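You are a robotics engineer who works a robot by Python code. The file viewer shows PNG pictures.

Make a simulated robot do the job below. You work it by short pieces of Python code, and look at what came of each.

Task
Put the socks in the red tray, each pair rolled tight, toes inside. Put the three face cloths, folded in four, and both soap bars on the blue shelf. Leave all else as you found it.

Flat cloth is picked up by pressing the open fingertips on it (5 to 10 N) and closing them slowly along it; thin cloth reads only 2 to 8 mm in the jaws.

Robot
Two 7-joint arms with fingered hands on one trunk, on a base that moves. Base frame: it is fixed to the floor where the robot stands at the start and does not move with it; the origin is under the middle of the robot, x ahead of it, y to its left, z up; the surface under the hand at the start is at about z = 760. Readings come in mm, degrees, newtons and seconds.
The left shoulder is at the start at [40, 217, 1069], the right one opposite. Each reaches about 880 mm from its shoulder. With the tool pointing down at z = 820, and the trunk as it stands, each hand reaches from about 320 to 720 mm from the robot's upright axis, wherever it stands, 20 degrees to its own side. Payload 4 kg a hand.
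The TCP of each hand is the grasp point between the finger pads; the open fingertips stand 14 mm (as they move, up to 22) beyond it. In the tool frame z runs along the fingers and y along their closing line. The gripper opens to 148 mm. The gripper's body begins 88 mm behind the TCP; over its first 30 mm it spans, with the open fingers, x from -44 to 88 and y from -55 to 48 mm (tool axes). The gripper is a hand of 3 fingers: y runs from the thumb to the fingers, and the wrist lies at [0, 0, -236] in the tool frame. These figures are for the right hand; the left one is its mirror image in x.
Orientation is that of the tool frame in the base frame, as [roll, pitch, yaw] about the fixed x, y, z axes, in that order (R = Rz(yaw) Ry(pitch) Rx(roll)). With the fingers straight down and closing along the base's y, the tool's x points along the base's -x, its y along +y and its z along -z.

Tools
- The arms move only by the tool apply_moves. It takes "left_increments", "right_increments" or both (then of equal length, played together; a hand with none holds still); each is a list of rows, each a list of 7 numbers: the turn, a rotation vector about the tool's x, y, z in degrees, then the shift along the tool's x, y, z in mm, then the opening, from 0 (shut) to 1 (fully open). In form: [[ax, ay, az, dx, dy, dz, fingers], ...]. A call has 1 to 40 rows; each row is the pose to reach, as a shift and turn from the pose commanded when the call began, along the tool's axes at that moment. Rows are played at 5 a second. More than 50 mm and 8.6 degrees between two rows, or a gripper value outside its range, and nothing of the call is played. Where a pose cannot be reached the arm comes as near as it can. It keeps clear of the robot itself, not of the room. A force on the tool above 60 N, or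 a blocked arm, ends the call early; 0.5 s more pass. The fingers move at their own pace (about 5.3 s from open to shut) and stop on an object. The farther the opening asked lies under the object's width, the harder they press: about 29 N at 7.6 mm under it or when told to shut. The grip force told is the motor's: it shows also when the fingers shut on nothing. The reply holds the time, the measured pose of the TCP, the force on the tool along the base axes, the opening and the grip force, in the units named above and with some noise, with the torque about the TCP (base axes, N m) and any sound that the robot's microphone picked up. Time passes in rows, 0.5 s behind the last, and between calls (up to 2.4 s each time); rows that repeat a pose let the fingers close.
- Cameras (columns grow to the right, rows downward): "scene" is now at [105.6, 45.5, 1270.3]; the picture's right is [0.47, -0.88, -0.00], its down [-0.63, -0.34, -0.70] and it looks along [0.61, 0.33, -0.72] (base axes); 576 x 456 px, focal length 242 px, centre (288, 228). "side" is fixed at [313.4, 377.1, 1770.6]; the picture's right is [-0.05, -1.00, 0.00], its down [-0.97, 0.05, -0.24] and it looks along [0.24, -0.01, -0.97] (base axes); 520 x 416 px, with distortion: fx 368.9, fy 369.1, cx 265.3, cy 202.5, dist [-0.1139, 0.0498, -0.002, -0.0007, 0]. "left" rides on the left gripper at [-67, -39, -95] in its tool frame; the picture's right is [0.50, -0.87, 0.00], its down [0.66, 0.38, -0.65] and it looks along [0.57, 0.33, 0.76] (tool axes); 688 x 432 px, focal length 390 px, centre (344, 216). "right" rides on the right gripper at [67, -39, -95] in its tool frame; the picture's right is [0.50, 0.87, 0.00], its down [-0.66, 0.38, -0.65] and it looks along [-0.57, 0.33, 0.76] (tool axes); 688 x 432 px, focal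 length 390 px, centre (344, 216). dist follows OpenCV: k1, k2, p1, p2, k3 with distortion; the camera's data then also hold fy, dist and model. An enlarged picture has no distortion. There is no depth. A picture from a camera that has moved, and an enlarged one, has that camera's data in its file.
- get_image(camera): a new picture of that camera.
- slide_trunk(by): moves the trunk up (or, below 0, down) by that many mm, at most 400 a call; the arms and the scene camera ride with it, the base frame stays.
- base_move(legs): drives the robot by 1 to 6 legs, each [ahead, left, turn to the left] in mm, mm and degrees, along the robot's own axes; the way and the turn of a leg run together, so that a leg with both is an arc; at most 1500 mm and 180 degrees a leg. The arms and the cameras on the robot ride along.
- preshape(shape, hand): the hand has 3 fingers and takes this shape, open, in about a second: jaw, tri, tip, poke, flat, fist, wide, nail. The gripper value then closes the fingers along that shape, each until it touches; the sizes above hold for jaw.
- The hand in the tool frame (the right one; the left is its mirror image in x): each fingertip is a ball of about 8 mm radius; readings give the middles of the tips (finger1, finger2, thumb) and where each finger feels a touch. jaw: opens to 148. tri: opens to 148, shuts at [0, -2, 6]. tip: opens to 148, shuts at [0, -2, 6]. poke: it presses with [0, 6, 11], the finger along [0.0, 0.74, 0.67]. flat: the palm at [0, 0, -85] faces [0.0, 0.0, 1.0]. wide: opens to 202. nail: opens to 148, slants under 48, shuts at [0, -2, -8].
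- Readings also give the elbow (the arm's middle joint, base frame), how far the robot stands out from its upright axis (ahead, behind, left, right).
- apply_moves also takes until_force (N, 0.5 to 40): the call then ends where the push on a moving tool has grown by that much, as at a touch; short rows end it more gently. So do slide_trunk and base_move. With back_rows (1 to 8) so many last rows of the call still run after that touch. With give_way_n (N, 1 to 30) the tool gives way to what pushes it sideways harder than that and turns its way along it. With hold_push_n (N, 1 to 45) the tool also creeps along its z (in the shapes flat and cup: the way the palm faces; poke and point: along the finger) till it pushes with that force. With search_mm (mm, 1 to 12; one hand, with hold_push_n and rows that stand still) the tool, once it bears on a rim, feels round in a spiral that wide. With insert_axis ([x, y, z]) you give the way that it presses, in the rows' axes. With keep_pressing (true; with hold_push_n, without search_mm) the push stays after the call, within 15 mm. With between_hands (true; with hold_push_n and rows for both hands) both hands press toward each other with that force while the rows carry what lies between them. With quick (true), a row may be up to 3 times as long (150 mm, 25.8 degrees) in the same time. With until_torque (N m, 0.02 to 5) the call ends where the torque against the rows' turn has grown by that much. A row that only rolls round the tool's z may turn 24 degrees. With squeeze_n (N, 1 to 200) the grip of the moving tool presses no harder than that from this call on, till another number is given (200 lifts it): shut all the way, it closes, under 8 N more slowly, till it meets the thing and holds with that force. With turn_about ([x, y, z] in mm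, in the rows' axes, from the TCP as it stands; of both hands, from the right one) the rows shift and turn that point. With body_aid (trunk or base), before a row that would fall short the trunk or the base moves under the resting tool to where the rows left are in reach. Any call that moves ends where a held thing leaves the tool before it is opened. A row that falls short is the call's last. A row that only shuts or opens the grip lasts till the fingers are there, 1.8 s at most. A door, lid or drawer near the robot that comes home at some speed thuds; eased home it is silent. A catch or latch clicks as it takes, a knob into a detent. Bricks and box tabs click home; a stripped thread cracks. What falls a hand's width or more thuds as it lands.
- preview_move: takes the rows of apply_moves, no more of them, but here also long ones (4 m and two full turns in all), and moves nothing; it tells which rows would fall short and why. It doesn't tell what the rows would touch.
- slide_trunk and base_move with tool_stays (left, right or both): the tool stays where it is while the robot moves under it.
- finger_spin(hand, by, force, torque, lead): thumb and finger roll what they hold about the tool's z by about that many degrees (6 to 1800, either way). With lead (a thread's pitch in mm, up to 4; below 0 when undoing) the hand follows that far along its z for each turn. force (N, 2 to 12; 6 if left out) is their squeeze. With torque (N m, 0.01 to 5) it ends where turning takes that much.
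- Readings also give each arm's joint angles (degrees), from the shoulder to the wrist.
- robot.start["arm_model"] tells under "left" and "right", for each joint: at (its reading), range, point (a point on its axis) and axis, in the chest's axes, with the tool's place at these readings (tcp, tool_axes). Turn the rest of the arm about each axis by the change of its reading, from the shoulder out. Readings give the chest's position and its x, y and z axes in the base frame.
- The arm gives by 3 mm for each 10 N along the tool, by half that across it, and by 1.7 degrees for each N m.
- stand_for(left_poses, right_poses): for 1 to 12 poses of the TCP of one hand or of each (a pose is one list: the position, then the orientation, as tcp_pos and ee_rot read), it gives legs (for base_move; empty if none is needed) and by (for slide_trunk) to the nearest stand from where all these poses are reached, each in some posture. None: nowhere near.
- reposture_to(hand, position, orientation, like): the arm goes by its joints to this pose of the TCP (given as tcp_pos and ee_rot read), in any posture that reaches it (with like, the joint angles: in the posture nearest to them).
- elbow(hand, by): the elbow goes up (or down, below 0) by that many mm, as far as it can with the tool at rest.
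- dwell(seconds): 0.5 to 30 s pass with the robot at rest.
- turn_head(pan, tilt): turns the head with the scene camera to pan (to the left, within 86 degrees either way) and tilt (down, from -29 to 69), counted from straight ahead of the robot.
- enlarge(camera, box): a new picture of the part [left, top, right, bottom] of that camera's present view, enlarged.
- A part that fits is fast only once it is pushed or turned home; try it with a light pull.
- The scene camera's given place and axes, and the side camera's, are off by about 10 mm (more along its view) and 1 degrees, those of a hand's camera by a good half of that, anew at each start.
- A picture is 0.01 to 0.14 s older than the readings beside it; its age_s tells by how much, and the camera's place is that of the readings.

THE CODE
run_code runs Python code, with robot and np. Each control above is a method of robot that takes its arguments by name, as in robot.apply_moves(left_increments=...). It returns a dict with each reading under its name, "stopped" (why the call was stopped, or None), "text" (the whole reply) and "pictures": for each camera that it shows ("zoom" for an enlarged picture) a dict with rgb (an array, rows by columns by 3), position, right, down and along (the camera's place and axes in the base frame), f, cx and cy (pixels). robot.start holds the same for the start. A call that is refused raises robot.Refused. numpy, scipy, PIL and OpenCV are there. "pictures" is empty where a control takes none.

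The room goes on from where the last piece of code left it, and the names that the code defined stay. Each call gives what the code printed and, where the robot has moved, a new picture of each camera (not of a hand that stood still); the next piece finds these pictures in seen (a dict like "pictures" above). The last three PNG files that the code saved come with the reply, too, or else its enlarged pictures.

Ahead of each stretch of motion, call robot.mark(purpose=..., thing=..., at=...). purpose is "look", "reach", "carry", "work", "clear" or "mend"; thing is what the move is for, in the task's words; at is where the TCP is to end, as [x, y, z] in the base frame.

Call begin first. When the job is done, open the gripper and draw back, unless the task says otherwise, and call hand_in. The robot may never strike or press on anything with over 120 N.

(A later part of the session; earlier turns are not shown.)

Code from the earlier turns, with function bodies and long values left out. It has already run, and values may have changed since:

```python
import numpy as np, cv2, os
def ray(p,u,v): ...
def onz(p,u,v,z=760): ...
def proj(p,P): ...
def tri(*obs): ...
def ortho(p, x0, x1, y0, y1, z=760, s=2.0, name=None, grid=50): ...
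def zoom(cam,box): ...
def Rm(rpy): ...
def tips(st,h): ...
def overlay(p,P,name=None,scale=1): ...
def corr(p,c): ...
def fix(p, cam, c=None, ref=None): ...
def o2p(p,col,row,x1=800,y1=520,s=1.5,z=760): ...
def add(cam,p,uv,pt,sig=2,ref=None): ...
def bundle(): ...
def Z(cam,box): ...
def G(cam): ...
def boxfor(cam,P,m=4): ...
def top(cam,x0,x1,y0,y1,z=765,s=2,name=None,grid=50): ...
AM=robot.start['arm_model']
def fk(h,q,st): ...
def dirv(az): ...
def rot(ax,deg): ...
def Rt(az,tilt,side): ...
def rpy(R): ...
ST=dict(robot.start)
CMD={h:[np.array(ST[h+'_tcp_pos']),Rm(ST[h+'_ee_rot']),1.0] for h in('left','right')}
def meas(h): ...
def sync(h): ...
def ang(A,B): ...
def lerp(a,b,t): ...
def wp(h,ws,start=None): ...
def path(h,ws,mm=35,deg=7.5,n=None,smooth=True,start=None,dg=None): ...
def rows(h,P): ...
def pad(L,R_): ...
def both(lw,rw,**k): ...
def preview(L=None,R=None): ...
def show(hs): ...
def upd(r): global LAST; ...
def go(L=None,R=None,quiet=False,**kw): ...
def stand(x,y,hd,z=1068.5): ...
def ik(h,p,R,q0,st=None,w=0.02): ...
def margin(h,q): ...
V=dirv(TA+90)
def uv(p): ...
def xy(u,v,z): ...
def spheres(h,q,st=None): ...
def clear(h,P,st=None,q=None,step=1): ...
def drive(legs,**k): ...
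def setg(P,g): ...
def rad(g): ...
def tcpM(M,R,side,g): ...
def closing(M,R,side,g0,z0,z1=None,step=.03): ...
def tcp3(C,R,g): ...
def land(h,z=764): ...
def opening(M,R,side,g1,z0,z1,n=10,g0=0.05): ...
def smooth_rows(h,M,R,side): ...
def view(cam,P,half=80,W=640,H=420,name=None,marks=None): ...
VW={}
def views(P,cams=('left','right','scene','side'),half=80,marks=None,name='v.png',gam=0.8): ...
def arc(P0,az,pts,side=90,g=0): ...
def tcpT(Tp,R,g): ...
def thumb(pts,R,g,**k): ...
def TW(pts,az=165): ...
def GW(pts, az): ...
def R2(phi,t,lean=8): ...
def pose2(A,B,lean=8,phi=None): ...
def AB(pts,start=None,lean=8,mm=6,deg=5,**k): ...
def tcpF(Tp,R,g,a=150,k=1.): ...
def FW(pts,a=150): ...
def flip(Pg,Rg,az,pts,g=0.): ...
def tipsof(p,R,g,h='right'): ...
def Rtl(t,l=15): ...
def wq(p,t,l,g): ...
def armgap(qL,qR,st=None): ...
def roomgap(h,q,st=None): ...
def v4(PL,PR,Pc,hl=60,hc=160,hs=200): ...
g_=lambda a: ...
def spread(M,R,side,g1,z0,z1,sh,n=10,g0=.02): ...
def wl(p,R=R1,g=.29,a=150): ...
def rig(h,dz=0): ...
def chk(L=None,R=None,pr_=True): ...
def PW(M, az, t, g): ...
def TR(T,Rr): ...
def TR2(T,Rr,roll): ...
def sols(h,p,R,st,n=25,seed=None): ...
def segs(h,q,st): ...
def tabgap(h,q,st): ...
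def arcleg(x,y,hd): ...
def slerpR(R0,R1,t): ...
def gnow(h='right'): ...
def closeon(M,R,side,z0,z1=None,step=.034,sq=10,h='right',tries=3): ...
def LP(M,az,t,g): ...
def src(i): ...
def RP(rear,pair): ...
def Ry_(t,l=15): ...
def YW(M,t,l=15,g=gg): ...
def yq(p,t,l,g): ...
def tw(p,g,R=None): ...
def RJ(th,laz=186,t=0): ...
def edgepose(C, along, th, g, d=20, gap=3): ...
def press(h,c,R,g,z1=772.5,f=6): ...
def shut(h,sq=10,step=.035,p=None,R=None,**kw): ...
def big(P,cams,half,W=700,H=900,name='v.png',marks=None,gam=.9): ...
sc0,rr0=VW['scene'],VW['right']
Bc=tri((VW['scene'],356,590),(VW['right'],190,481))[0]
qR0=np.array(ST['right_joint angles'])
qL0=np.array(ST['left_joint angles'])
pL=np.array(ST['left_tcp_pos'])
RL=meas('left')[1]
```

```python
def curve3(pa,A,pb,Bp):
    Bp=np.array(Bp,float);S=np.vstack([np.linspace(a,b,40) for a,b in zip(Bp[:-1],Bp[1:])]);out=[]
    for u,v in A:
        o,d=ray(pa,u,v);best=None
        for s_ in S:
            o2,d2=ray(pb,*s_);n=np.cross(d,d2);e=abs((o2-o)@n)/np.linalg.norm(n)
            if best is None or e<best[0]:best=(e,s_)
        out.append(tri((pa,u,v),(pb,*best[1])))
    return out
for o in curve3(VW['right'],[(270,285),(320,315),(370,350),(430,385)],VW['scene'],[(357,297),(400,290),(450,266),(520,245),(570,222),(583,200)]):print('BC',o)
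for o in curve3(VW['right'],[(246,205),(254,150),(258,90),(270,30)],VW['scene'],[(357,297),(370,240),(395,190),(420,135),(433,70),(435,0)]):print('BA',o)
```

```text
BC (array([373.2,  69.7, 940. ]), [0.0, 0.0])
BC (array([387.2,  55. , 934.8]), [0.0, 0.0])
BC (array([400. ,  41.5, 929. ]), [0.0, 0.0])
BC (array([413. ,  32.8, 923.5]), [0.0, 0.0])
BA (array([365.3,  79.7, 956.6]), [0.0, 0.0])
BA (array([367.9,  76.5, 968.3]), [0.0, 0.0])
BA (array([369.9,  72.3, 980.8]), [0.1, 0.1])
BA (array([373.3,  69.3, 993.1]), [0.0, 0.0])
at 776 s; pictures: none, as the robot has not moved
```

```python
for b in((-33,52,9.8),(-110,60,6)):
  st2=stand(*b,z=ST['chest position'][2])
  for p in([440,100,1150],[440,180,1150],[380,200,1150]):
    for laz,t in((110,30),(150,30),(186,30),(186,50),(150,55),(220,30)):
        q=qL0.copy();last=None
        for th in range(136,260,10):
            q,e=ik('left',np.array(p,float),RJ(th,laz,t),q,st2,w=.1)
            if e>3 or margin('left',q)<3:break
            last=(th,q.round())
        print(b,p,laz,t,last)
```

```text
(-33, 52, 9.8) [440, 100, 1150] 110 30 (146, array([  97.,    9.,  -41.,   85., -141.,  142.,  163.]))
(-33, 52, 9.8) [440, 100, 1150] 150 30 (146, array([ 103.,    9.,  -50.,   97., -151.,  142.,  167.]))
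(-33, 52, 9.8) [440, 100, 1150] 186 30 (146, array([ 114.,    6.,  -65.,   94., -153.,  147.,  163.]))
(-33, 52, 9.8) [440, 100, 1150] 186 50 None
(-33, 52, 9.8) [440, 100, 1150] 150 55 None
(-33, 52, 9.8) [440, 100, 1150] 220 30 (166, array([ 123.,   -2.,  -79.,   80., -155.,  157.,  168.]))
(-33, 52, 9.8) [440, 180, 1150] 110 30 (156, array([  97.,   19.,  -40.,   86., -140.,  146.,  163.]))
(-33, 52, 9.8) [440, 180, 1150] 150 30 (156, array([ 101.,   20.,  -47.,  100., -150.,  145.,  168.]))
(-33, 52, 9.8) [440, 180, 1150] 186 30 (156, array([ 112.,   17.,  -63.,  100., -155.,  150.,  166.]))
(-33, 52, 9.8) [440, 180, 1150] 186 50 None
(-33, 52, 9.8) [440, 180, 1150] 150 55 (136, array([  87.,   24.,  -34.,  123., -156.,  130.,  163.]))
(-33, 52, 9.8) [440, 180, 1150] 220 30 (166, array([ 122.,   10.,  -79.,   90., -155.,  157.,  165.]))
(-33, 52, 9.8) [380, 200, 1150] 110 30 (146, array([  95.,   24.,  -36.,  100., -135.,  149.,  161.]))
(-33, 52, 9.8) [380, 200, 1150] 150 30 (146, array([ 102.,   25.,  -44.,  112., -144.,  149.,  165.]))
(-33, 52, 9.8) [380, 200, 1150] 186 30 (146, array([ 115.,   22.,  -61.,  112., -148.,  153.,  163.]))
(-33, 52, 9.8) [380, 200, 1150] 186 50 (136, array([ 116.,   24.,  -64.,  129., -159.,  148.,  166.]))
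(-33, 52, 9.8) [380, 200, 1150] 150 55 (136, array([  88.,   28.,  -30.,  133., -152.,  137.,  166.]))
(-33, 52, 9.8) [380, 200, 1150] 220 30 (156, array([ 125.,   15.,  -77.,  103., -148.,  160.,  163.]))
(-110, 60, 6) [440, 100, 1150] 110 30 (156, array([ 100.,    8.,  -44.,   67., -145.,  139.,  161.]))
(-110, 60, 6) [440, 100, 1150] 150 30 (156, array([ 102.,    9.,  -51.,   82., -155.,  138.,  168.]))
(-110, 60, 6) [440, 100, 1150] 186 30 (156, array([ 112.,    5.,  -67.,   79., -159.,  143.,  164.]))
(-110, 60, 6) [440, 100, 1150] 186 50 None
(-110, 60, 6) [440, 100, 1150] 150 55 None
(-110, 60, 6) [440, 100, 1150] 220 30 (166, array([ 120.,   -5.,  -82.,   62., -159.,  151.,  159.]))
(-110, 60, 6) [440, 180, 1150] 110 30 (166, array([  99.,   17.,  -44.,   69., -144.,  143.,  162.]))
(-110, 60, 6) [440, 180, 1150] 150 30 (156, array([ 101.,   19.,  -50.,   86., -152.,  139.,  162.]))
(-110, 60, 6) [440, 180, 1150] 186 30 (166, array([ 110.,   15.,  -64.,   86., -161.,  146.,  168.]))
(-110, 60, 6) [440, 180, 1150] 186 50 None
(-110, 60, 6) [440, 180, 1150] 150 55 (146, array([  85.,   23.,  -34.,  111., -160.,  125.,  165.]))
(-110, 60, 6) [440, 180, 1150] 220 30 (166, array([ 119.,    7.,  -82.,   74., -158.,  152.,  158.]))
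(-110, 60, 6) [380, 200, 1150] 110 30 (156, array([  97.,   24.,  -41.,   86., -140.,  147.,  161.]))
(-110, 60, 6) [380, 200, 1150] 150 30 (156, array([ 101.,   25.,  -47.,  100., -150.,  146.,  166.]))
(-110, 60, 6) [380, 200, 1150] 186 30 (156, array([ 112.,   22.,  -64.,  100., -155.,  150.,  164.]))
(-110, 60, 6) [380, 200, 1150] 186 50 None
(-110, 60, 6) [380, 200, 1150] 150 55 (146, array([  85.,   28.,  -31.,  122., -158.,  132.,  169.]))
(-110, 60, 6) [380, 200, 1150] 220 30 (166, array([ 122.,   15.,  -81.,   90., -156.,  157.,  164.]))
at 776 s; pictures: none, as the robot has not moved
```

```python
res=[]
for b in((-110,60,6),(-130,60,6),(-120,60,-4)):
  st2=stand(*b,z=ST['chest position'][2])
  for p in([440,100,1150],[440,140,1150],[470,140,1130],[470,100,1130]):
    p=np.array(p,float)
    qL,eL=ik('left',p,RJ(160,115,28),qL0,st2)
    Bq=p+[-63,-42,-202]+12*dirv(336)+[0,0,10]
    for laz,t in((186,35),(186,42)):
        q0=qR0.copy();q0[6]=0
        q,e=ik('right',Bq,RJ(72,laz,t),q0,st2)
        print(b,p,laz,t,'L',round(eL,1),round(margin('left',qL)),'R',q.round(),round(e,1),round(margin('right',q)),armgap(qL,q))
```

```text
(-110, 60, 6) [ 440.  100. 1150.] 186 35 L 0.0 7 R [ 121.   22. -110.  124. -131.   89.   13.] 0.0 20 (19, 'cam', 'wrist2')
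(-110, 60, 6) [ 440.  100. 1150.] 186 42 L 0.0 7 R [ 120.   21. -111.  129. -143.   94.   19.] 0.0 15 (47, 'cam', 'wrist2')
(-110, 60, 6) [ 440.  140. 1150.] 186 35 L 0.0 10 R [ 121.   15. -110.  119. -129.   88.   15.] 0.0 25 (18, 'cam', 'wrist2')
(-110, 60, 6) [ 440.  140. 1150.] 186 42 L 0.0 10 R [ 121.   14. -111.  124. -140.   93.   21.] 0.0 20 (46, 'cam', 'wrist2')
(-110, 60, 6) [ 470.  140. 1130.] 186 35 L 0.0 14 R [ 118.   15. -112.  115. -132.   86.   13.] 0.0 29 (19, 'cam', 'wrist2')
(-110, 60, 6) [ 470.  140. 1130.] 186 42 L 0.0 14 R [ 117.   14. -112.  120. -143.   90.   19.] 0.0 21 (47, 'cam', 'wrist2')
(-110, 60, 6) [ 470.  100. 1130.] 186 35 L 0.0 10 R [ 118.   22. -112.  120. -134.   86.   11.] 0.0 24 (20, 'cam', 'wrist2')
(-110, 60, 6) [ 470.  100. 1130.] 186 42 L 0.0 10 R [ 116.   21. -112.  125. -146.   91.   17.] 0.0 18 (47, 'cam', 'wrist2')
(-130, 60, 6) [ 440.  100. 1150.] 186 35 L 0.0 11 R [ 121.   22. -111.  121. -131.   87.   10.] 0.0 23 (20, 'cam', 'wrist2')
(-130, 60, 6) [ 440.  100. 1150.] 186 42 L 0.0 11 R [ 120.   21. -111.  126. -142.   92.   16.] 0.0 18 (48, 'cam', 'wrist2')
(-130, 60, 6) [ 440.  140. 1150.] 186 35 L 0.0 14 R [ 121.   15. -111.  116. -129.   86.   12.] 0.0 28 (20, 'cam', 'wrist2')
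(-130, 60, 6) [ 440.  140. 1150.] 186 42 L 0.0 14 R [ 120.   15. -111.  121. -140.   91.   19.] 0.0 23 (47, 'cam', 'wrist2')
(-130, 60, 6) [ 470.  140. 1130.] 186 35 L 0.0 17 R [ 117.   15. -112.  111. -131.   84.   10.] 0.0 33 (21, 'cam', 'wrist2')
(-130, 60, 6) [ 470.  140. 1130.] 186 42 L 0.0 17 R [ 116.   15. -113.  116. -142.   88.   16.] 0.0 22 (48, 'cam', 'wrist2')
(-130, 60, 6) [ 470.  100. 1130.] 186 35 L 0.0 14 R [ 117.   22. -112.  116. -133.   84.    8.] 0.0 28 (21, 'cam', 'wrist2')
(-130, 60, 6) [ 470.  100. 1130.] 186 42 L 0.0 14 R [ 116.   22. -113.  121. -145.   89.   14.] 0.0 19 (48, 'cam', 'wrist2')
(-120, 60, -4) [ 440.  100. 1150.] 186 35 L 0.0 4 R [ 120.   11. -108.  114. -128.   82.    8.] 0.0 30 (21, 'cam', 'wrist2')
(-120, 60, -4) [ 440.  100. 1150.] 186 42 L 0.0 4 R [ 118.   11. -109.  120. -140.   86.   15.] 0.0 24 (48, 'cam', 'wrist2')
(-120, 60, -4) [ 440.  140. 1150.] 186 35 L 0.0 7 R [ 120.    5. -108.  110. -126.   81.   10.] 0.0 28 (21, 'cam', 'wrist2')
(-120, 60, -4) [ 440.  140. 1150.] 186 42 L 0.0 7 R [ 119.    5. -109.  115. -137.   85.   17.] 0.0 27 (47, 'cam', 'wrist2')
(-120, 60, -4) [ 470.  140. 1130.] 186 35 L 0.0 10 R [ 117.    4. -110.  104. -127.   79.    7.] 0.0 27 (22, 'cam', 'wrist2')
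(-120, 60, -4) [ 470.  140. 1130.] 186 42 L 0.0 10 R [ 115.    5. -110.  110. -139.   83.   14.] 0.0 25 (48, 'cam', 'wrist2')
(-120, 60, -4) [ 470.  100. 1130.] 186 35 L 0.0 7 R [ 116.   11. -110.  109. -129.   79.    6.] 0.0 34 (23, 'cam', 'wrist2')
(-120, 60, -4) [ 470.  100. 1130.] 186 42 L 0.0 7 R [ 115.   11. -110.  115. -142.   83.   12.] 0.0 22 (49, 'cam', 'wrist2')
at 776 s; pictures: none, as the robot has not moved
```

```python
robot.mark(purpose='reach',thing='pink face cloth, second corner',at=[405,65,950])
drive([arcleg(-115,60,6)],tool_stays='left')
CMD['left'][2]=0.;show(['left','right'])
pH=np.array([460,110,1140.]);RH3=RJ(165,115,30)
Bq=pH+[-59,-47,-202]+12*dirv(340)+[0,0,10]
RB=RJ(74,186,43)
lw=[(pH,RH3,0)]
rw=[(np.array([335,-60,965.]),RJ(45,215,42),.32),(Bq-RB[:,2]*75,RB,.30)]
B=both(lw,rw,mm=24,deg=7,dg=.036)
print(len(B['L']));r=preview(**B);c=chk(**B)
```

```text
None [-112.5, 61.2, 5.8] [-107.6, 58.6, 1068.1]
left pos [440.2, 98.5, 1151.0] rot [152.7, 12.5, 43.2] F [-0.3, 0.7, 0.4] w 14.8 gF 9.8 q [101.9, 9.0, -47.5, 66.8, -138.8, 134.6, 143.8] err [0. 0. 0.] 0.0
   tips [[434.2, 87.9, 1151.6], [446.8, 98.9, 1150.0], [433.9, 102.2, 1142.7]] {}
right pos [340.5, -223.2, 930.8] rot [-166.5, 43.2, -82.3] F [-0.3, -0.2, 1.9] w 60.0 gF 0.0 q [101.8, 84.7, -96.7, 110.1, -74.1, 76.2, 0.9] err [0. 0. 0.] 0.0
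   tips [[326.3, -241.9, 901.2], [319.0, -195.5, 945.9], [378.9, -220.2, 932.2]] {}
15
every row is in reach
left fingertips at the last pose, as now bent (base frame): [[459.0, 97.0, 1141.0], [466.0, 114.0, 1137.0], [451.0, 110.0, 1133.0]]
right fingertips at the last pose, as now bent (base frame): [[385.0, 26.0, 1014.0], [338.0, 46.0, 972.0], [372.0, 90.0, 1008.0]]
arms (59, 'cam', 'cam', 14) room (99, '', '', 'left', 0) qL [  99.    8.  -44.   65. -146.  136.  167.] qR [ 127.   20. -107.  131. -136.   95.   17.]
at 780 s; pictures: scene, right, side
```

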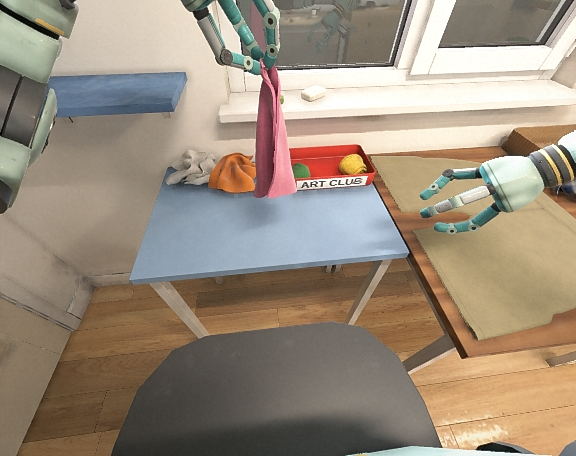

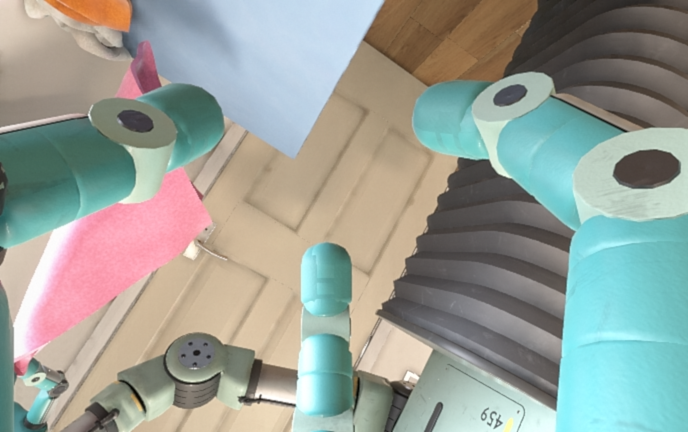

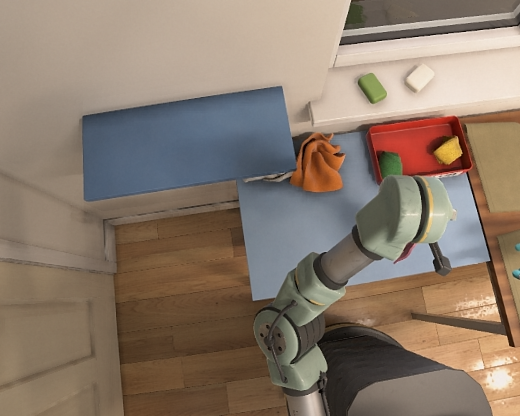

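```python
rw=[(np.array([335,-45,975.]),RJ(58,205,43),.30)]
B=both(lw,rw,mm=24,deg=7,dg=.036)
r=preview(**B);c=chk(**B)
if 'every row' in r['text'] and min(c)>25: go(**B)
views(Bq,cams=('left','right','scene','side'),half=80)
```

```text
right hand would fall short: row 11, 12 (row 11: joint 4 at its end (1 is at the shoulder); short by 8.0 mm and 3.0 degrees; the last pose is in reach with the trunk moved by -50.0 mm; with body_aid the robot looks for a place from which the rows are in reach)
left fingertips at the last pose, as now bent (base frame): [[459.0, 97.0, 1141.0], [466.0, 114.0, 1137.0], [451.0, 110.0, 1133.0]]
right fingertips at the last pose, as now bent (base frame): [[355.0, -76.0, 972.0], [309.0, -38.0, 947.0], [351.0, -15.0, 992.0]]
arms (175, 'cam', 'cam', 11) room (99, '', '', 'left', 0) qL [  99.    8.  -44.   65. -146.  136.  167.] qR [ 116.   50.  -99.  143. -135.   87.   21.]
at 781 s; pictures: scene, side, v.png
```

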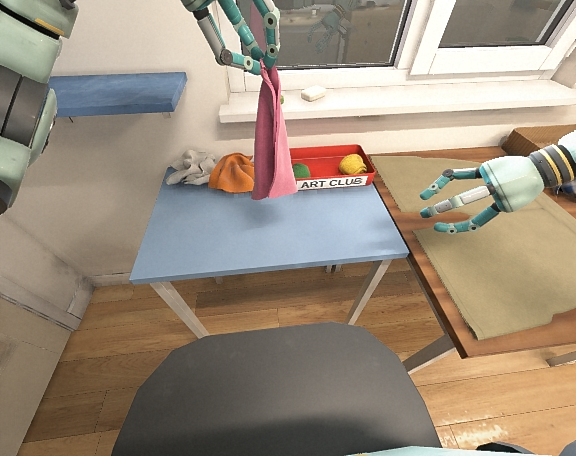

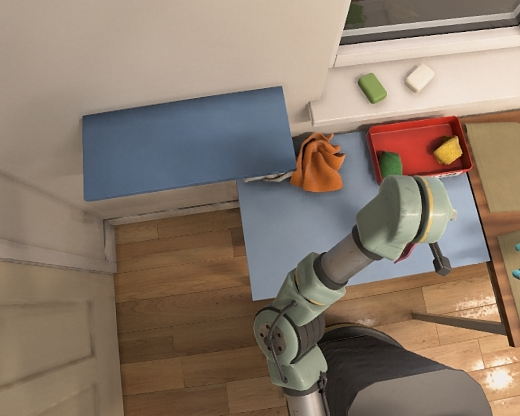

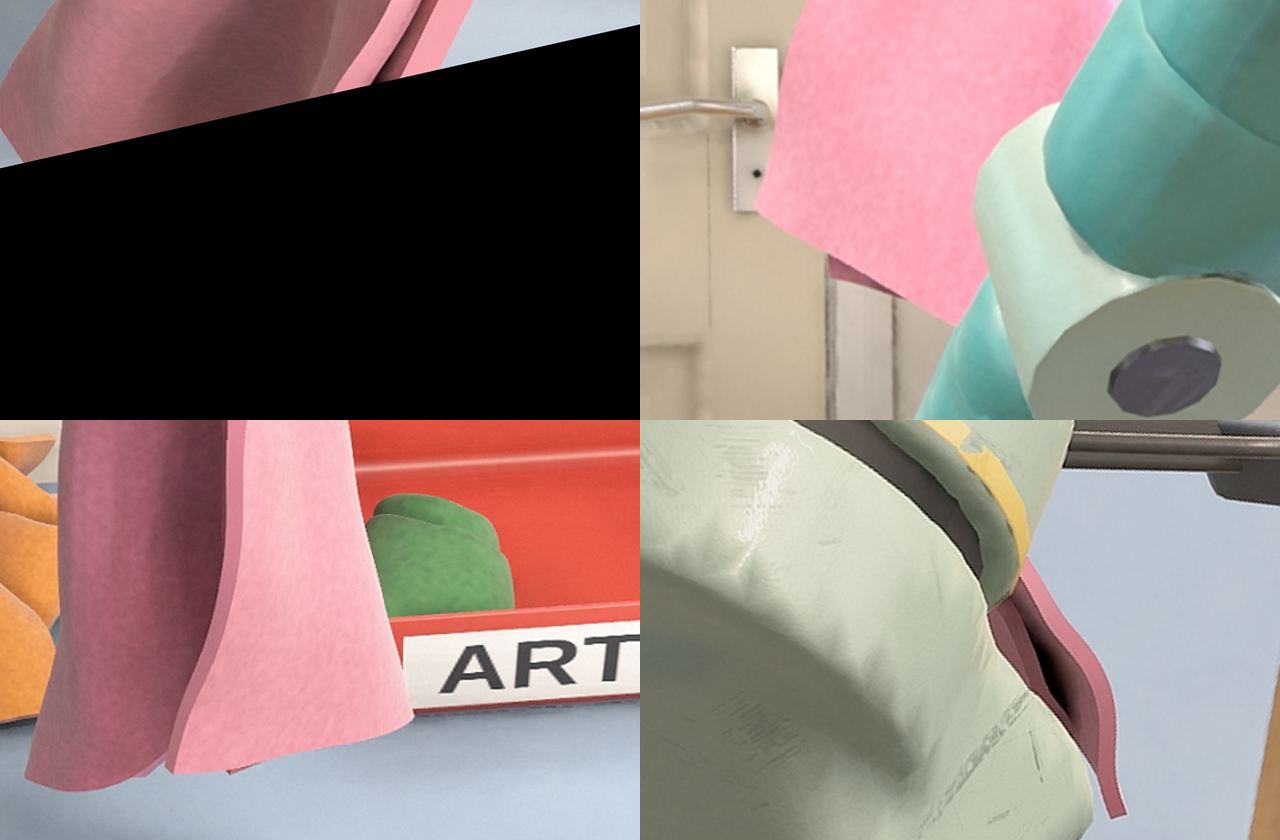

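```python
rw=[(np.array([355,-35,965.]),RJ(60,212,37),.30)]
B=both(lw,rw,mm=24,deg=7,dg=.036)
r=preview(**B);c=chk(**B)
if 'every row' in r['text'] and min(c)>25: go(**B)
views(Bq,cams=('left','right','scene','side'),half=80)
```

```text
every row is in reach
left fingertips at the last pose, as now bent (base frame): [[459.0, 97.0, 1141.0], [466.0, 114.0, 1137.0], [451.0, 110.0, 1133.0]]
right fingertips at the last pose, as now bent (base frame): [[376.0, -65.0, 959.0], [325.0, -30.0, 941.0], [371.0, -4.0, 980.0]]
arms (167, 'cam', 'wrist2', 10) room (99, '', '', 'left', 0) qL [  99.    8.  -44.   65. -146.  136.  167.] qR [ 115.   50. -100.  138. -130.   80.   17.]
["left joints allow a turn about the tool's z of: [350.0, -10.0]", "right joints allow a turn about the tool's z of: [200.0, -220.0]"]
t 783.3
left pos [460.0, 109.8, 1139.8] rot [159.6, 22.6, 71.0] F [-0.2, -0.2, 0.9] w 13.9 gF 9.8 q [99.5, 8.4, -44.5, 65.7, -145.9, 136.1, 168.0] err [ 0.  -0.2 -0.2] 0.1
   tips [[459.4, 97.8, 1142.0], [465.8, 112.4, 1136.7], [450.3, 110.1, 1134.2]] {}
right pos [355.0, -34.9, 965.3] rot [-146.3, -16.5, -34.9] F [1.0, 0.2, 0.0] w 44.1 gF 0.1 q [114.5, 50.5, -99.1, 138.6, -129.9, 81.1, 16.9] err [0.  0.1 0.3] 0.2
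   tips [[373.0, -59.1, 959.7], [332.5, -30.5, 945.6], [368.0, -10.3, 976.2]] {}
at 789 s; pictures: scene, right, left, side, v.png
```

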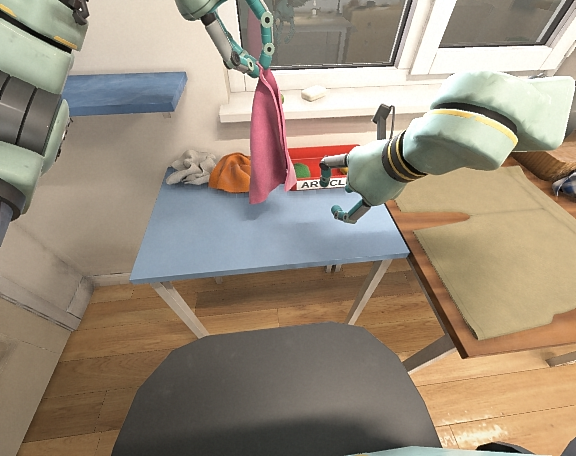

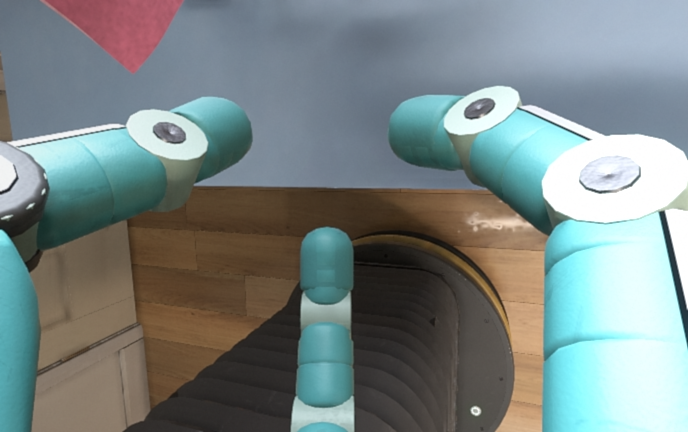

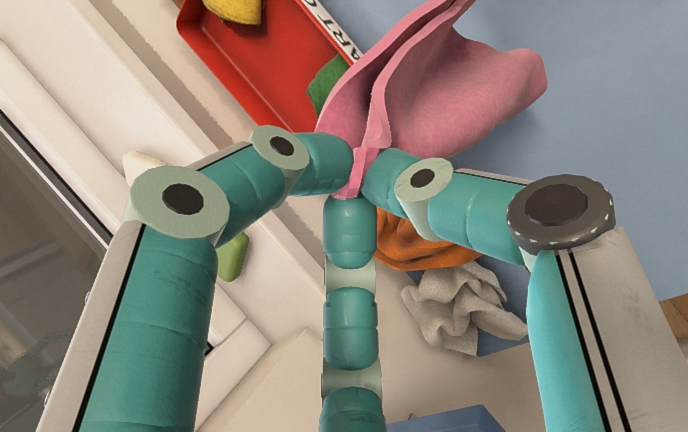

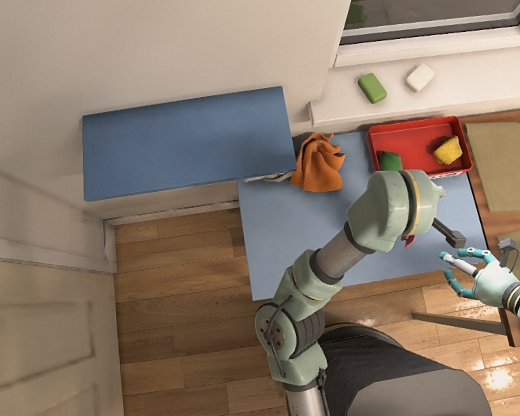

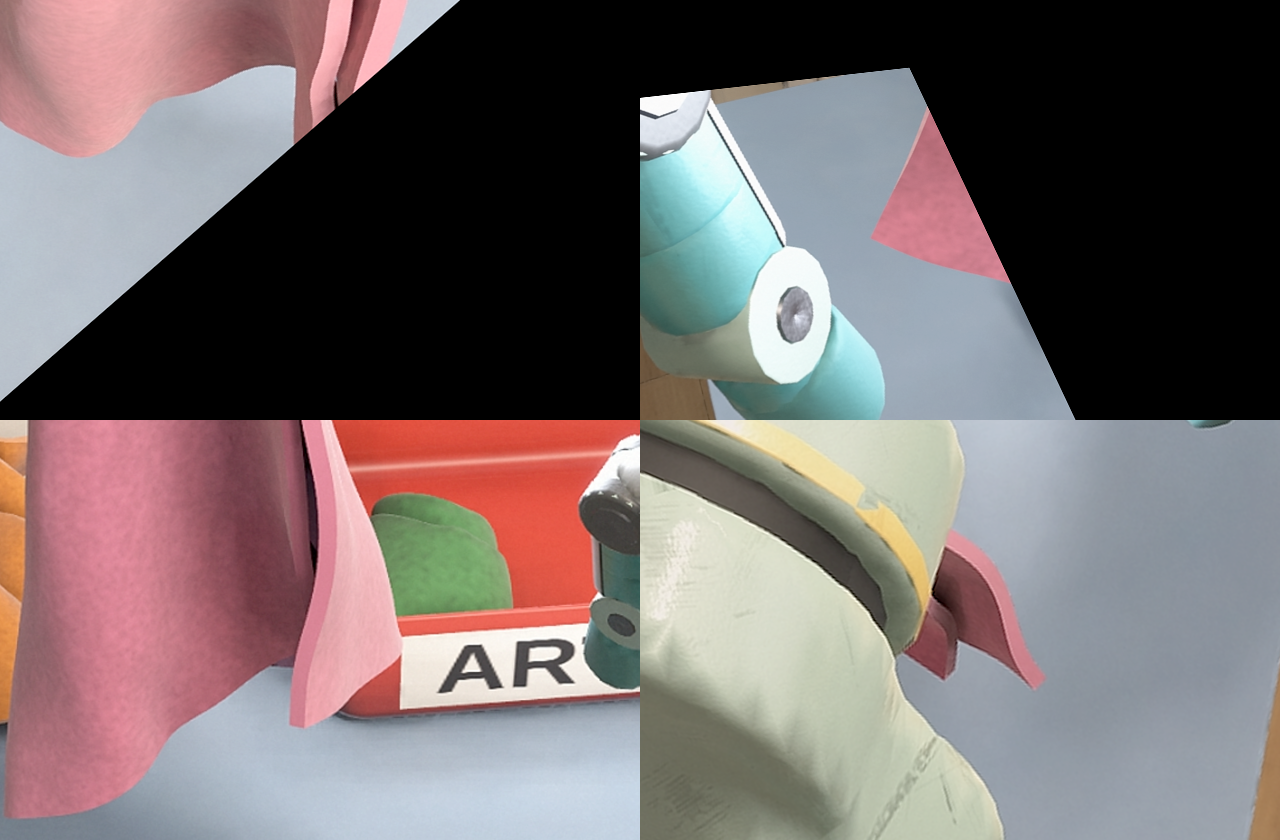

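```python
Bc,e=tri((VW['right'],231,238),(VW['side'],399,265),(VW['scene'],299,307));print(Bc,e)
for o in curve3(VW['right'],[(260,251),(300,265),(340,275),(368,282)],VW['scene'],[(306,306),(330,292),(360,268),(385,246),(402,230)]):print('BC',o)
for o in curve3(VW['right'],[(252,192),(270,150),(288,110)],VW['scene'],[(306,306),(308,270),(318,225),(333,170),(336,110),(330,50)]):print('BA',o)
```

```text
[389.6  64.3 938.2] [1.5, 1.0, 1.8]
BC (array([392.4,  39.4, 957.7]), [0.0, 0.0])
BC (array([401.1,  39. , 950.8]), [0.2, 0.2])
BC (array([410.4,  38.8, 943.9]), [0.9, 0.9])
BC (array([417.4,  38.7, 938.8]), [1.4, 1.4])
BA (array([395.5,  59.3, 957.7]), [0.0, 0.0])
BA (array([399.6,  55.8, 971.7]), [0.0, 0.0])
BA (array([403.9,  55.3, 981.7]), [0.0, 0.0])
at 789 s; pictures: none, as the robot has not moved
```

```python
RB=RJ(76,186,43);T=np.array([404,53,949.]);pT=T-RB[:,2]*5
P=path('right',[(pT-RB[:,2]*62+[0,-4,0],RB,.30),(pT-RB[:,2]*30,RB,.30),(pT,RB,.30)],mm=14,deg=6)
print(len(P),tipsof(*P[-1]).round());r=preview(R=P);c=chk(R=P)
if 'every row' in r['text'] and min(c)>25: go(R=P)
views(T,cams=('left','right','scene','side'),half=60)
```

```text
10 [[421.  32. 962.]
 [384.  46. 928.]
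 [409.  82. 955.]]
every row is in reach
right fingertips at the last pose, as now bent (base frame): [[421.0, 32.0, 961.0], [384.0, 46.0, 928.0], [409.0, 82.0, 955.0]]
arms (59, 'cam', 'wrist2', 9) room (99, '', '', 'right', 0) qL [ 100.    8.  -44.   66. -146.  136.  168.] qR [ 119.   20. -112.  127. -144.   93.   14.]
["right joints allow a turn about the tool's z of: [180.0, -220.0]"]
t 792.1
right pos [400.4, 53.3, 952.8] rot [-162.5, -40.0, -20.4] F [0.4, 0.3, -0.1] w 44.1 gF 0.0 q [119.9, 20.4, -111.9, 127.8, -144.5, 93.0, 14.9] err [-0.2  0.7  0.1] 0.2
   tips [[420.6, 32.0, 961.5], [383.5, 46.2, 928.8], [408.6, 81.9, 955.2]] {}
at 793 s; pictures: scene, right, side, v.png
```

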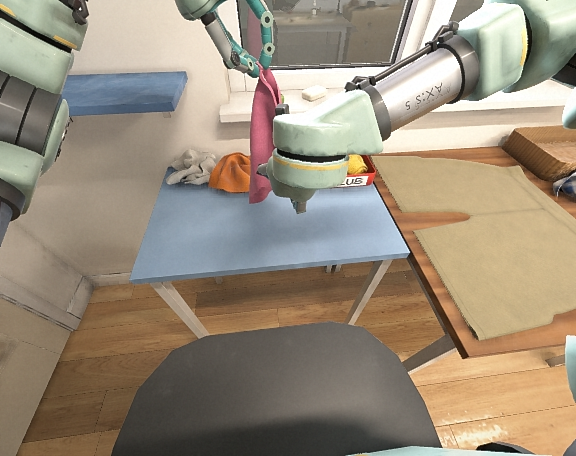

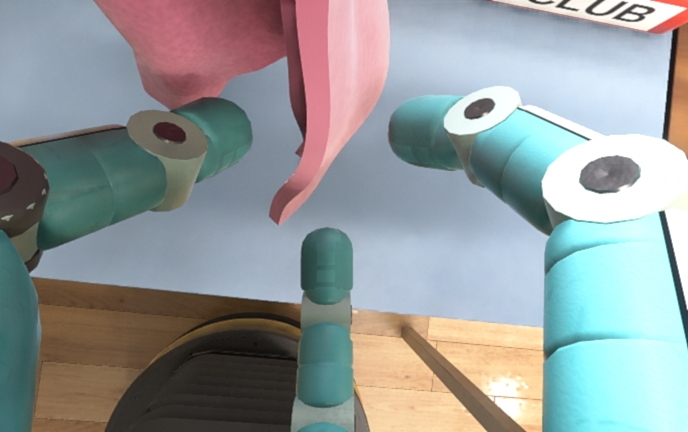

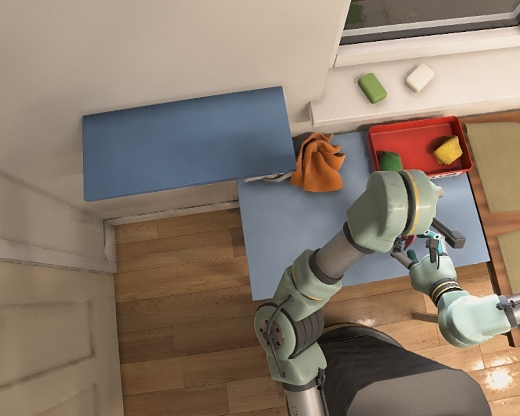

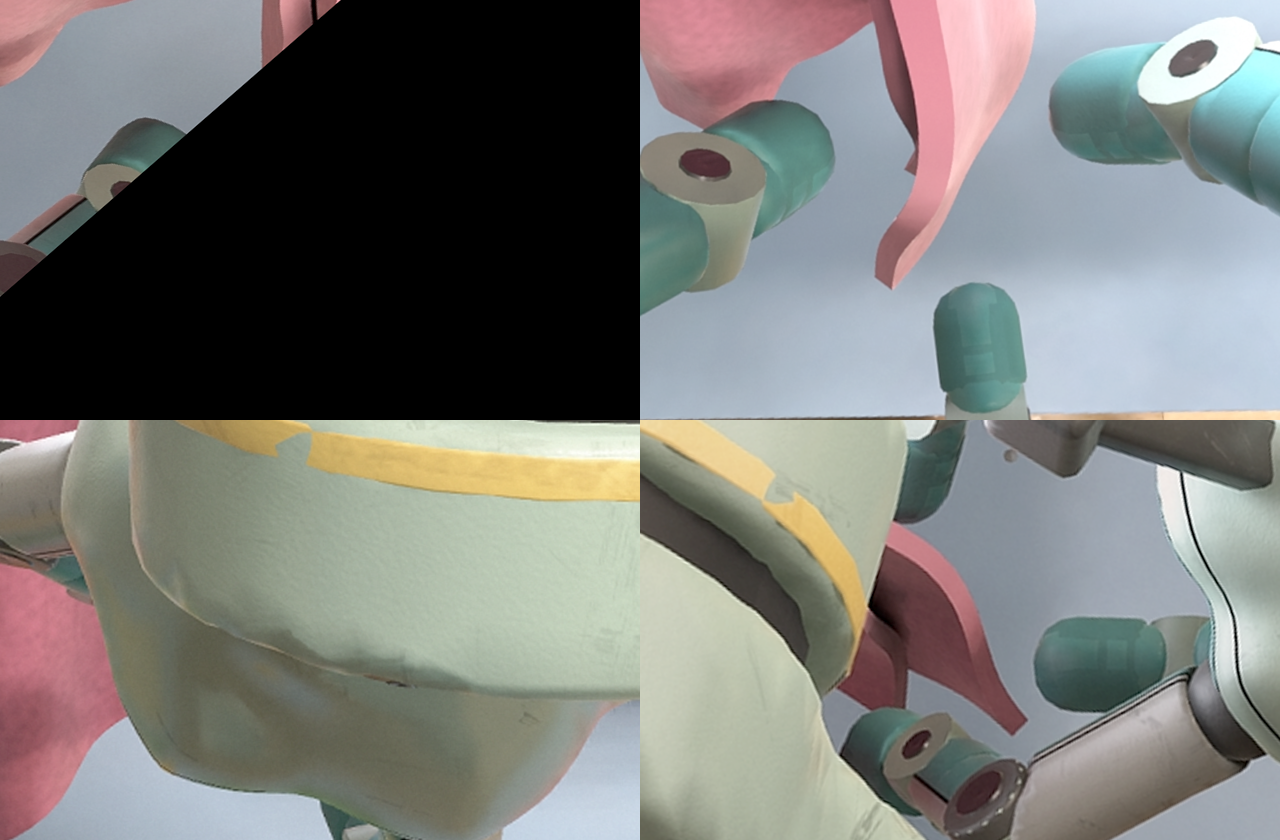

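```python
print('D',tri((VW['right'],268,172),(VW['side'],265,284)))
print('B',tri((VW['right'],243,284),(VW['side'],379,306)))
for o in curve3(VW['side'],[(266,260),(267,235),(255,205),(235,185)],VW['right'],[(268,172),(272,140),(262,110),(245,70),(235,20)]):print('DA',o)
```

```text
D (array([412.2,  64.2, 933.6]), [0.6, 0.6])
B (array([388.8,  66. , 942.1]), [0.0, 0.0])
DA (array([411.5,  63.7, 944.4]), [0.0, 0.0])
DA (array([411.3,  63.2, 955.8]), [0.0, 0.0])
DA (array([413.4,  63.5, 969.9]), [0.0, 0.0])
DA (array([416.2,  66.1, 983.5]), [0.0, 0.0])
at 793 s; pictures: none, as the robot has not moved
```

```python
T=np.array([402.,58,951.5]);pT=T-RB[:,2]*4.5
P=path('right',[(pT,RB,.16)],dg=.035)
P+=[[pT,RB,.125],[pT,RB,.09]]+[[pT,RB,0.]]*3
r=go(R=P,squeeze_n=10)
views(T,cams=('right','side'),half=45)
```

```text
['left_mean force: [-0.45, 0.72, 0.36]', 'right_mean force: [0.6, -0.13, -1.01]', "right joints allow a turn about the tool's z of: [180.0, -220.0]"]
t 795.8
right pos [399.2, 57.9, 954.7] rot [-162.4, -40.0, -20.4] F [0.2, -0.3, -1.1] w 14.5 gF 9.8 q [120.1, 19.7, -111.5, 127.4, -144.1, 93.3, 14.9] err [ 0.3  0.2 -0.1] 0.2
   tips [[406.6, 50.2, 956.2], [395.4, 54.2, 946.1], [403.9, 68.8, 954.3]] {}
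at 797 s; pictures: scene, right, side, v.png
```

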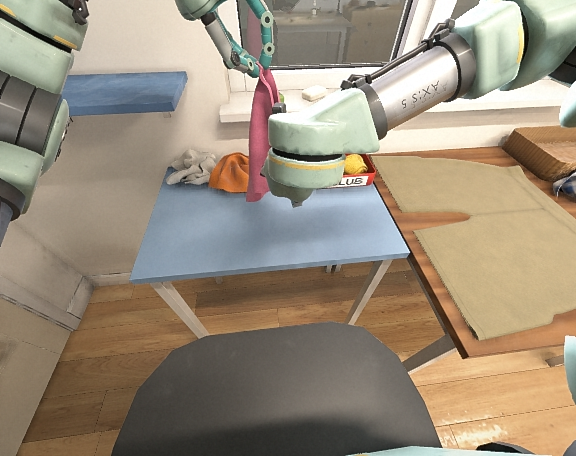

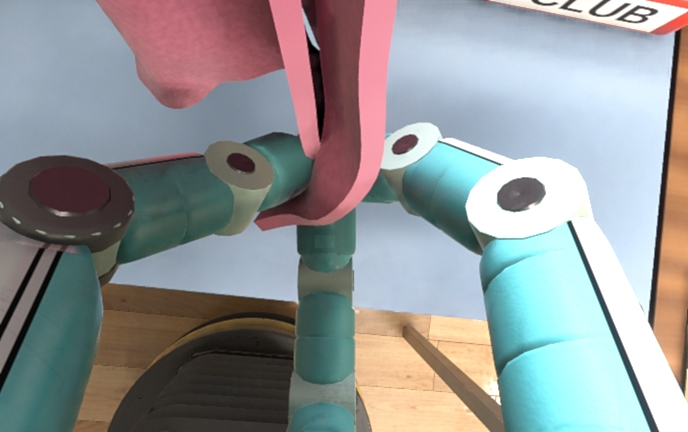

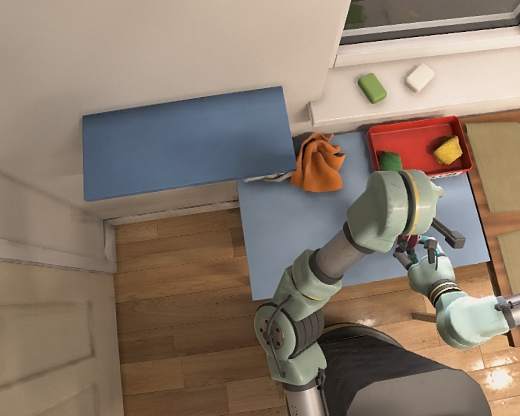

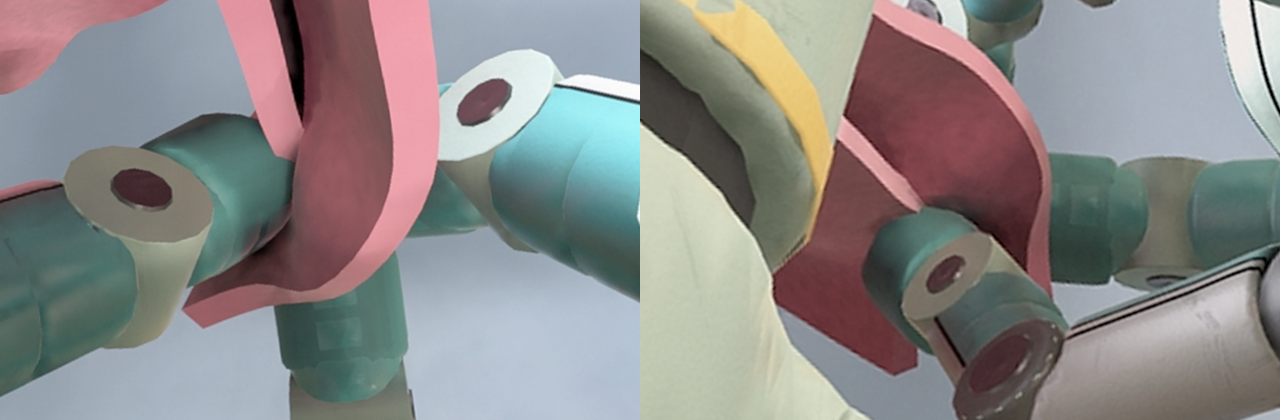

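```python
def tc(T,R,g=0.): return (np.array(T,float)-R[:,2]*4.5,R,g)
TL0=tips(ST,'left').mean(0);TR0=tips(ST,'right').mean(0);print(TL0,TR0,np.linalg.norm(TL0-TR0))
M0=(TL0+TR0)/2;d0=(TL0-TR0)/np.linalg.norm(TL0-TR0);M1=np.array([410,65,1030.])
PL=[];PR=[];n=18
for k in range(1,n+1):
    s=k/n;s2=s*s*(3-2*s)*.5+s*.5
    d=d0*(1-s2)+V*s2;d/=np.linalg.norm(d);M=M0+(M1-M0)*s2;L_=200+3*s
    PL.append(list(tc(M+d*L_/2,RJ(165-115*s,115+15*s,30-5*s))))
    PR.append(list(tc(M-d*L_/2,RJ(76+74*s,186+54*s,43-18*s))))
r=preview(L=PL,R=PR);c=chk(L=PL,R=PR)
if 'every row' in r['text'] and min(c)>25:
    robot.mark(purpose='work',thing='pink face cloth',at=PR[-1][0].round().tolist())
    go(L=PL[:7],R=PR[:7])
    big(M0+[0,0,-60],('scene','right'),170)
```

```text
[ 458.85976118  107.68876761 1137.06146965] [401.95194866  57.73119914 952.17821572] 199.79007822833063
every row is in reach
left fingertips at the last pose, as now bent (base frame): [[390.0, 172.0, 1025.0], [400.0, 161.0, 1034.0], [406.0, 174.0, 1029.0]]
right fingertips at the last pose, as now bent (base frame): [[429.0, -32.0, 1035.0], [421.0, -45.0, 1028.0], [411.0, -30.0, 1030.0]]
arms (55, 'cam', 'wrist2', 0) room (99, '', '', 'left', 0) qL [  94.   28.  -61.  100. -128.  118.   78.] qR [ 126.   43. -108.  102.  -87.   79. -111.]
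["left joints allow a turn about the tool's z of: [310.0, -50.0]", "right joints allow a turn about the tool's z of: [240.0, -170.0]"]
t 799.0
left pos [439.5, 143.6, 1117.6] rot [152.0, -0.1, 30.0] F [-0.2, 0.6, 0.5] w 13.3 gF 9.4 q [99.2, 17.0, -51.9, 77.7, -135.5, 130.1, 131.4] err [-0.4  0.1  0. ] 0.4
   tips [[431.8, 133.6, 1114.9], [446.6, 144.1, 1118.0], [435.8, 150.2, 1108.6]] {}
right pos [402.8, 9.6, 968.8] rot [-171.4, -35.2, 12.2] F [0.4, 0.3, 0.1] w 13.9 gF 10.3 q [122.2, 37.7, -111.3, 126.8, -125.9, 71.9, -23.1] err [ 0.1 -0.1  0.1] 0.2
   tips [[413.1, 5.8, 970.3], [400.5, 3.5, 961.1], [402.0, 21.3, 966.8]] {}
at 801 s; pictures: scene, right, left, side, v.png
```

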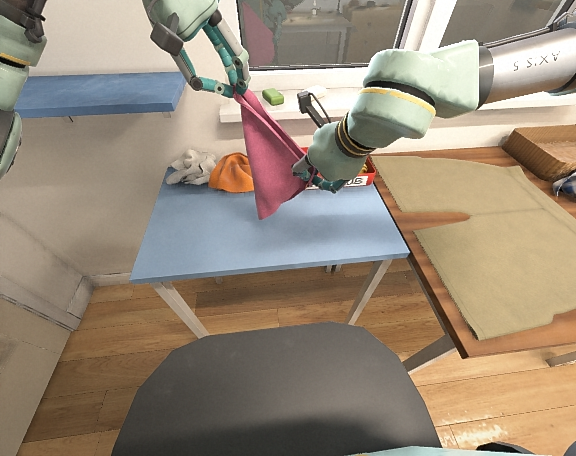

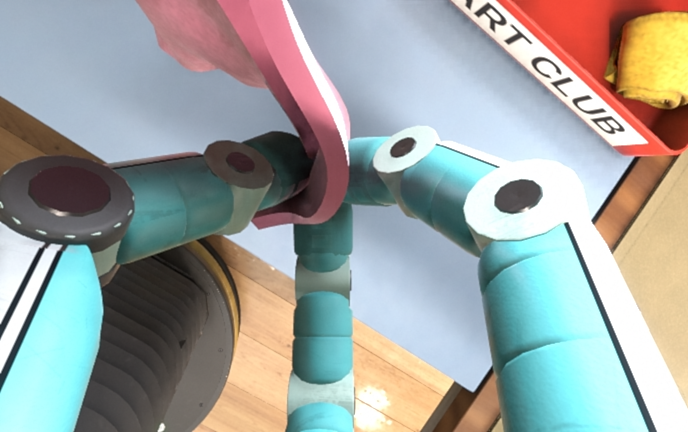

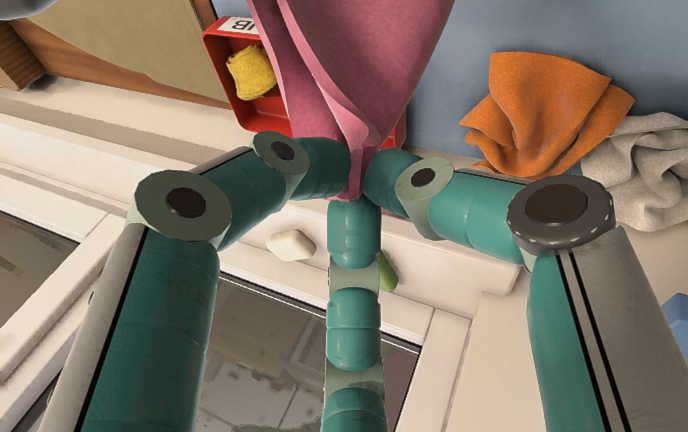

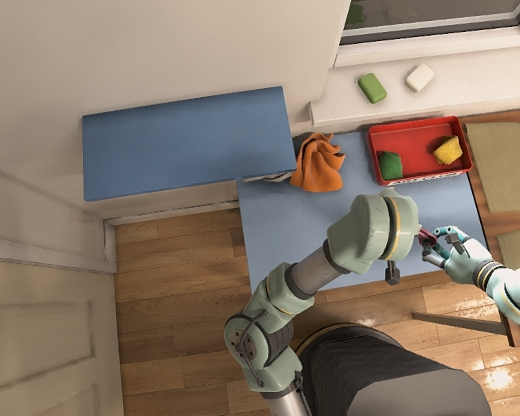

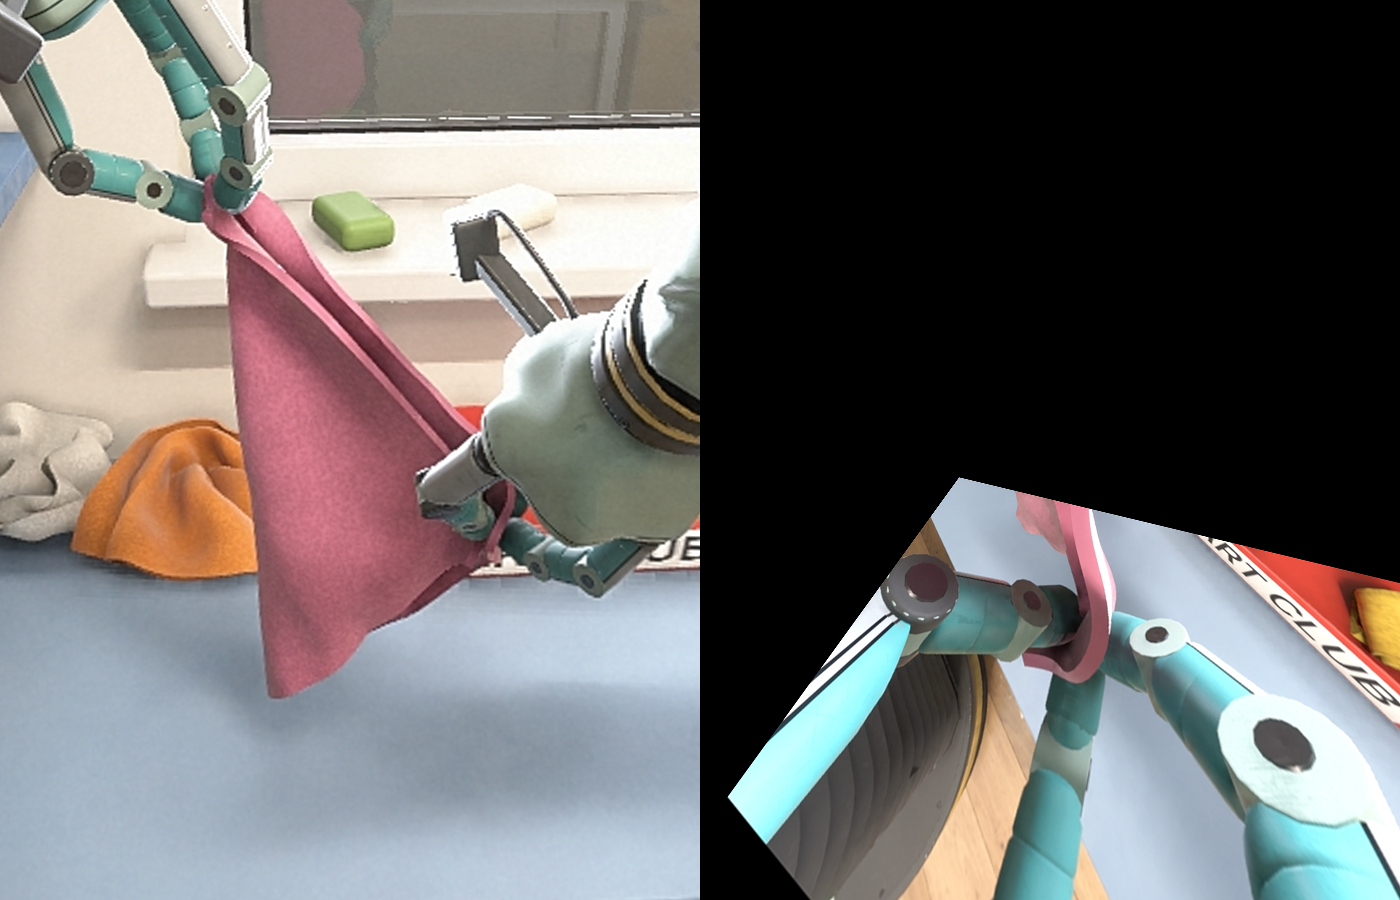

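```python
def swing(s,L_):
    s2=s*s*(3-2*s)*.5+s*.5
    d=d0*(1-s2)+V*s2;d/=np.linalg.norm(d);M=M0+(M1-M0)*s2
    return list(tc(M+d*L_/2,RJ(165-115*s,115+15*s,30-5*s))),list(tc(M-d*L_/2,RJ(76+74*s,186+54*s,43-18*s)))
W=[swing(k/18,201+(k-7)*2.2) for k in range(8,13)]
PL=[w[0] for w in W];PR=[w[1] for w in W]
r=go(L=PL,R=PR)
big(M0+[0,0,-60],('scene',),170,name='a.png')
views(tips(ST,'right').mean(0),cams=('right','scene'),half=45)
```

```text
["left joints allow a turn about the tool's z of: [290.0, -80.0]", "right joints allow a turn about the tool's z of: [280.0, -100.0]"]
t 802.4
left pos [415.7, 172.2, 1072.8] rot [158.0, -15.6, 1.1] F [-0.4, -1.9, -0.1] w 11.6 gF 9.8 q [95.0, 24.6, -54.5, 91.6, -131.9, 125.5, 106.7] err [-0.3  0.4 -1. ] 0.3
   tips [[406.0, 164.9, 1068.0], [422.8, 167.7, 1073.9], [417.7, 179.9, 1066.0]] {}
right pos [412.9, -31.2, 1002.7] rot [-176.1, -30.7, 34.5] F [0.2, 3.2, 0.3] w 13.0 gF 9.8 q [126.9, 45.4, -112.3, 116.9, -101.0, 67.2, -66.8] err [-0.3  0.  -0.1] 0.2
   tips [[421.7, -30.7, 1003.5], [411.3, -37.0, 996.4], [408.0, -18.9, 999.5]] {}
at 806 s; pictures: scene, right, left, side, a.png, v.png
```

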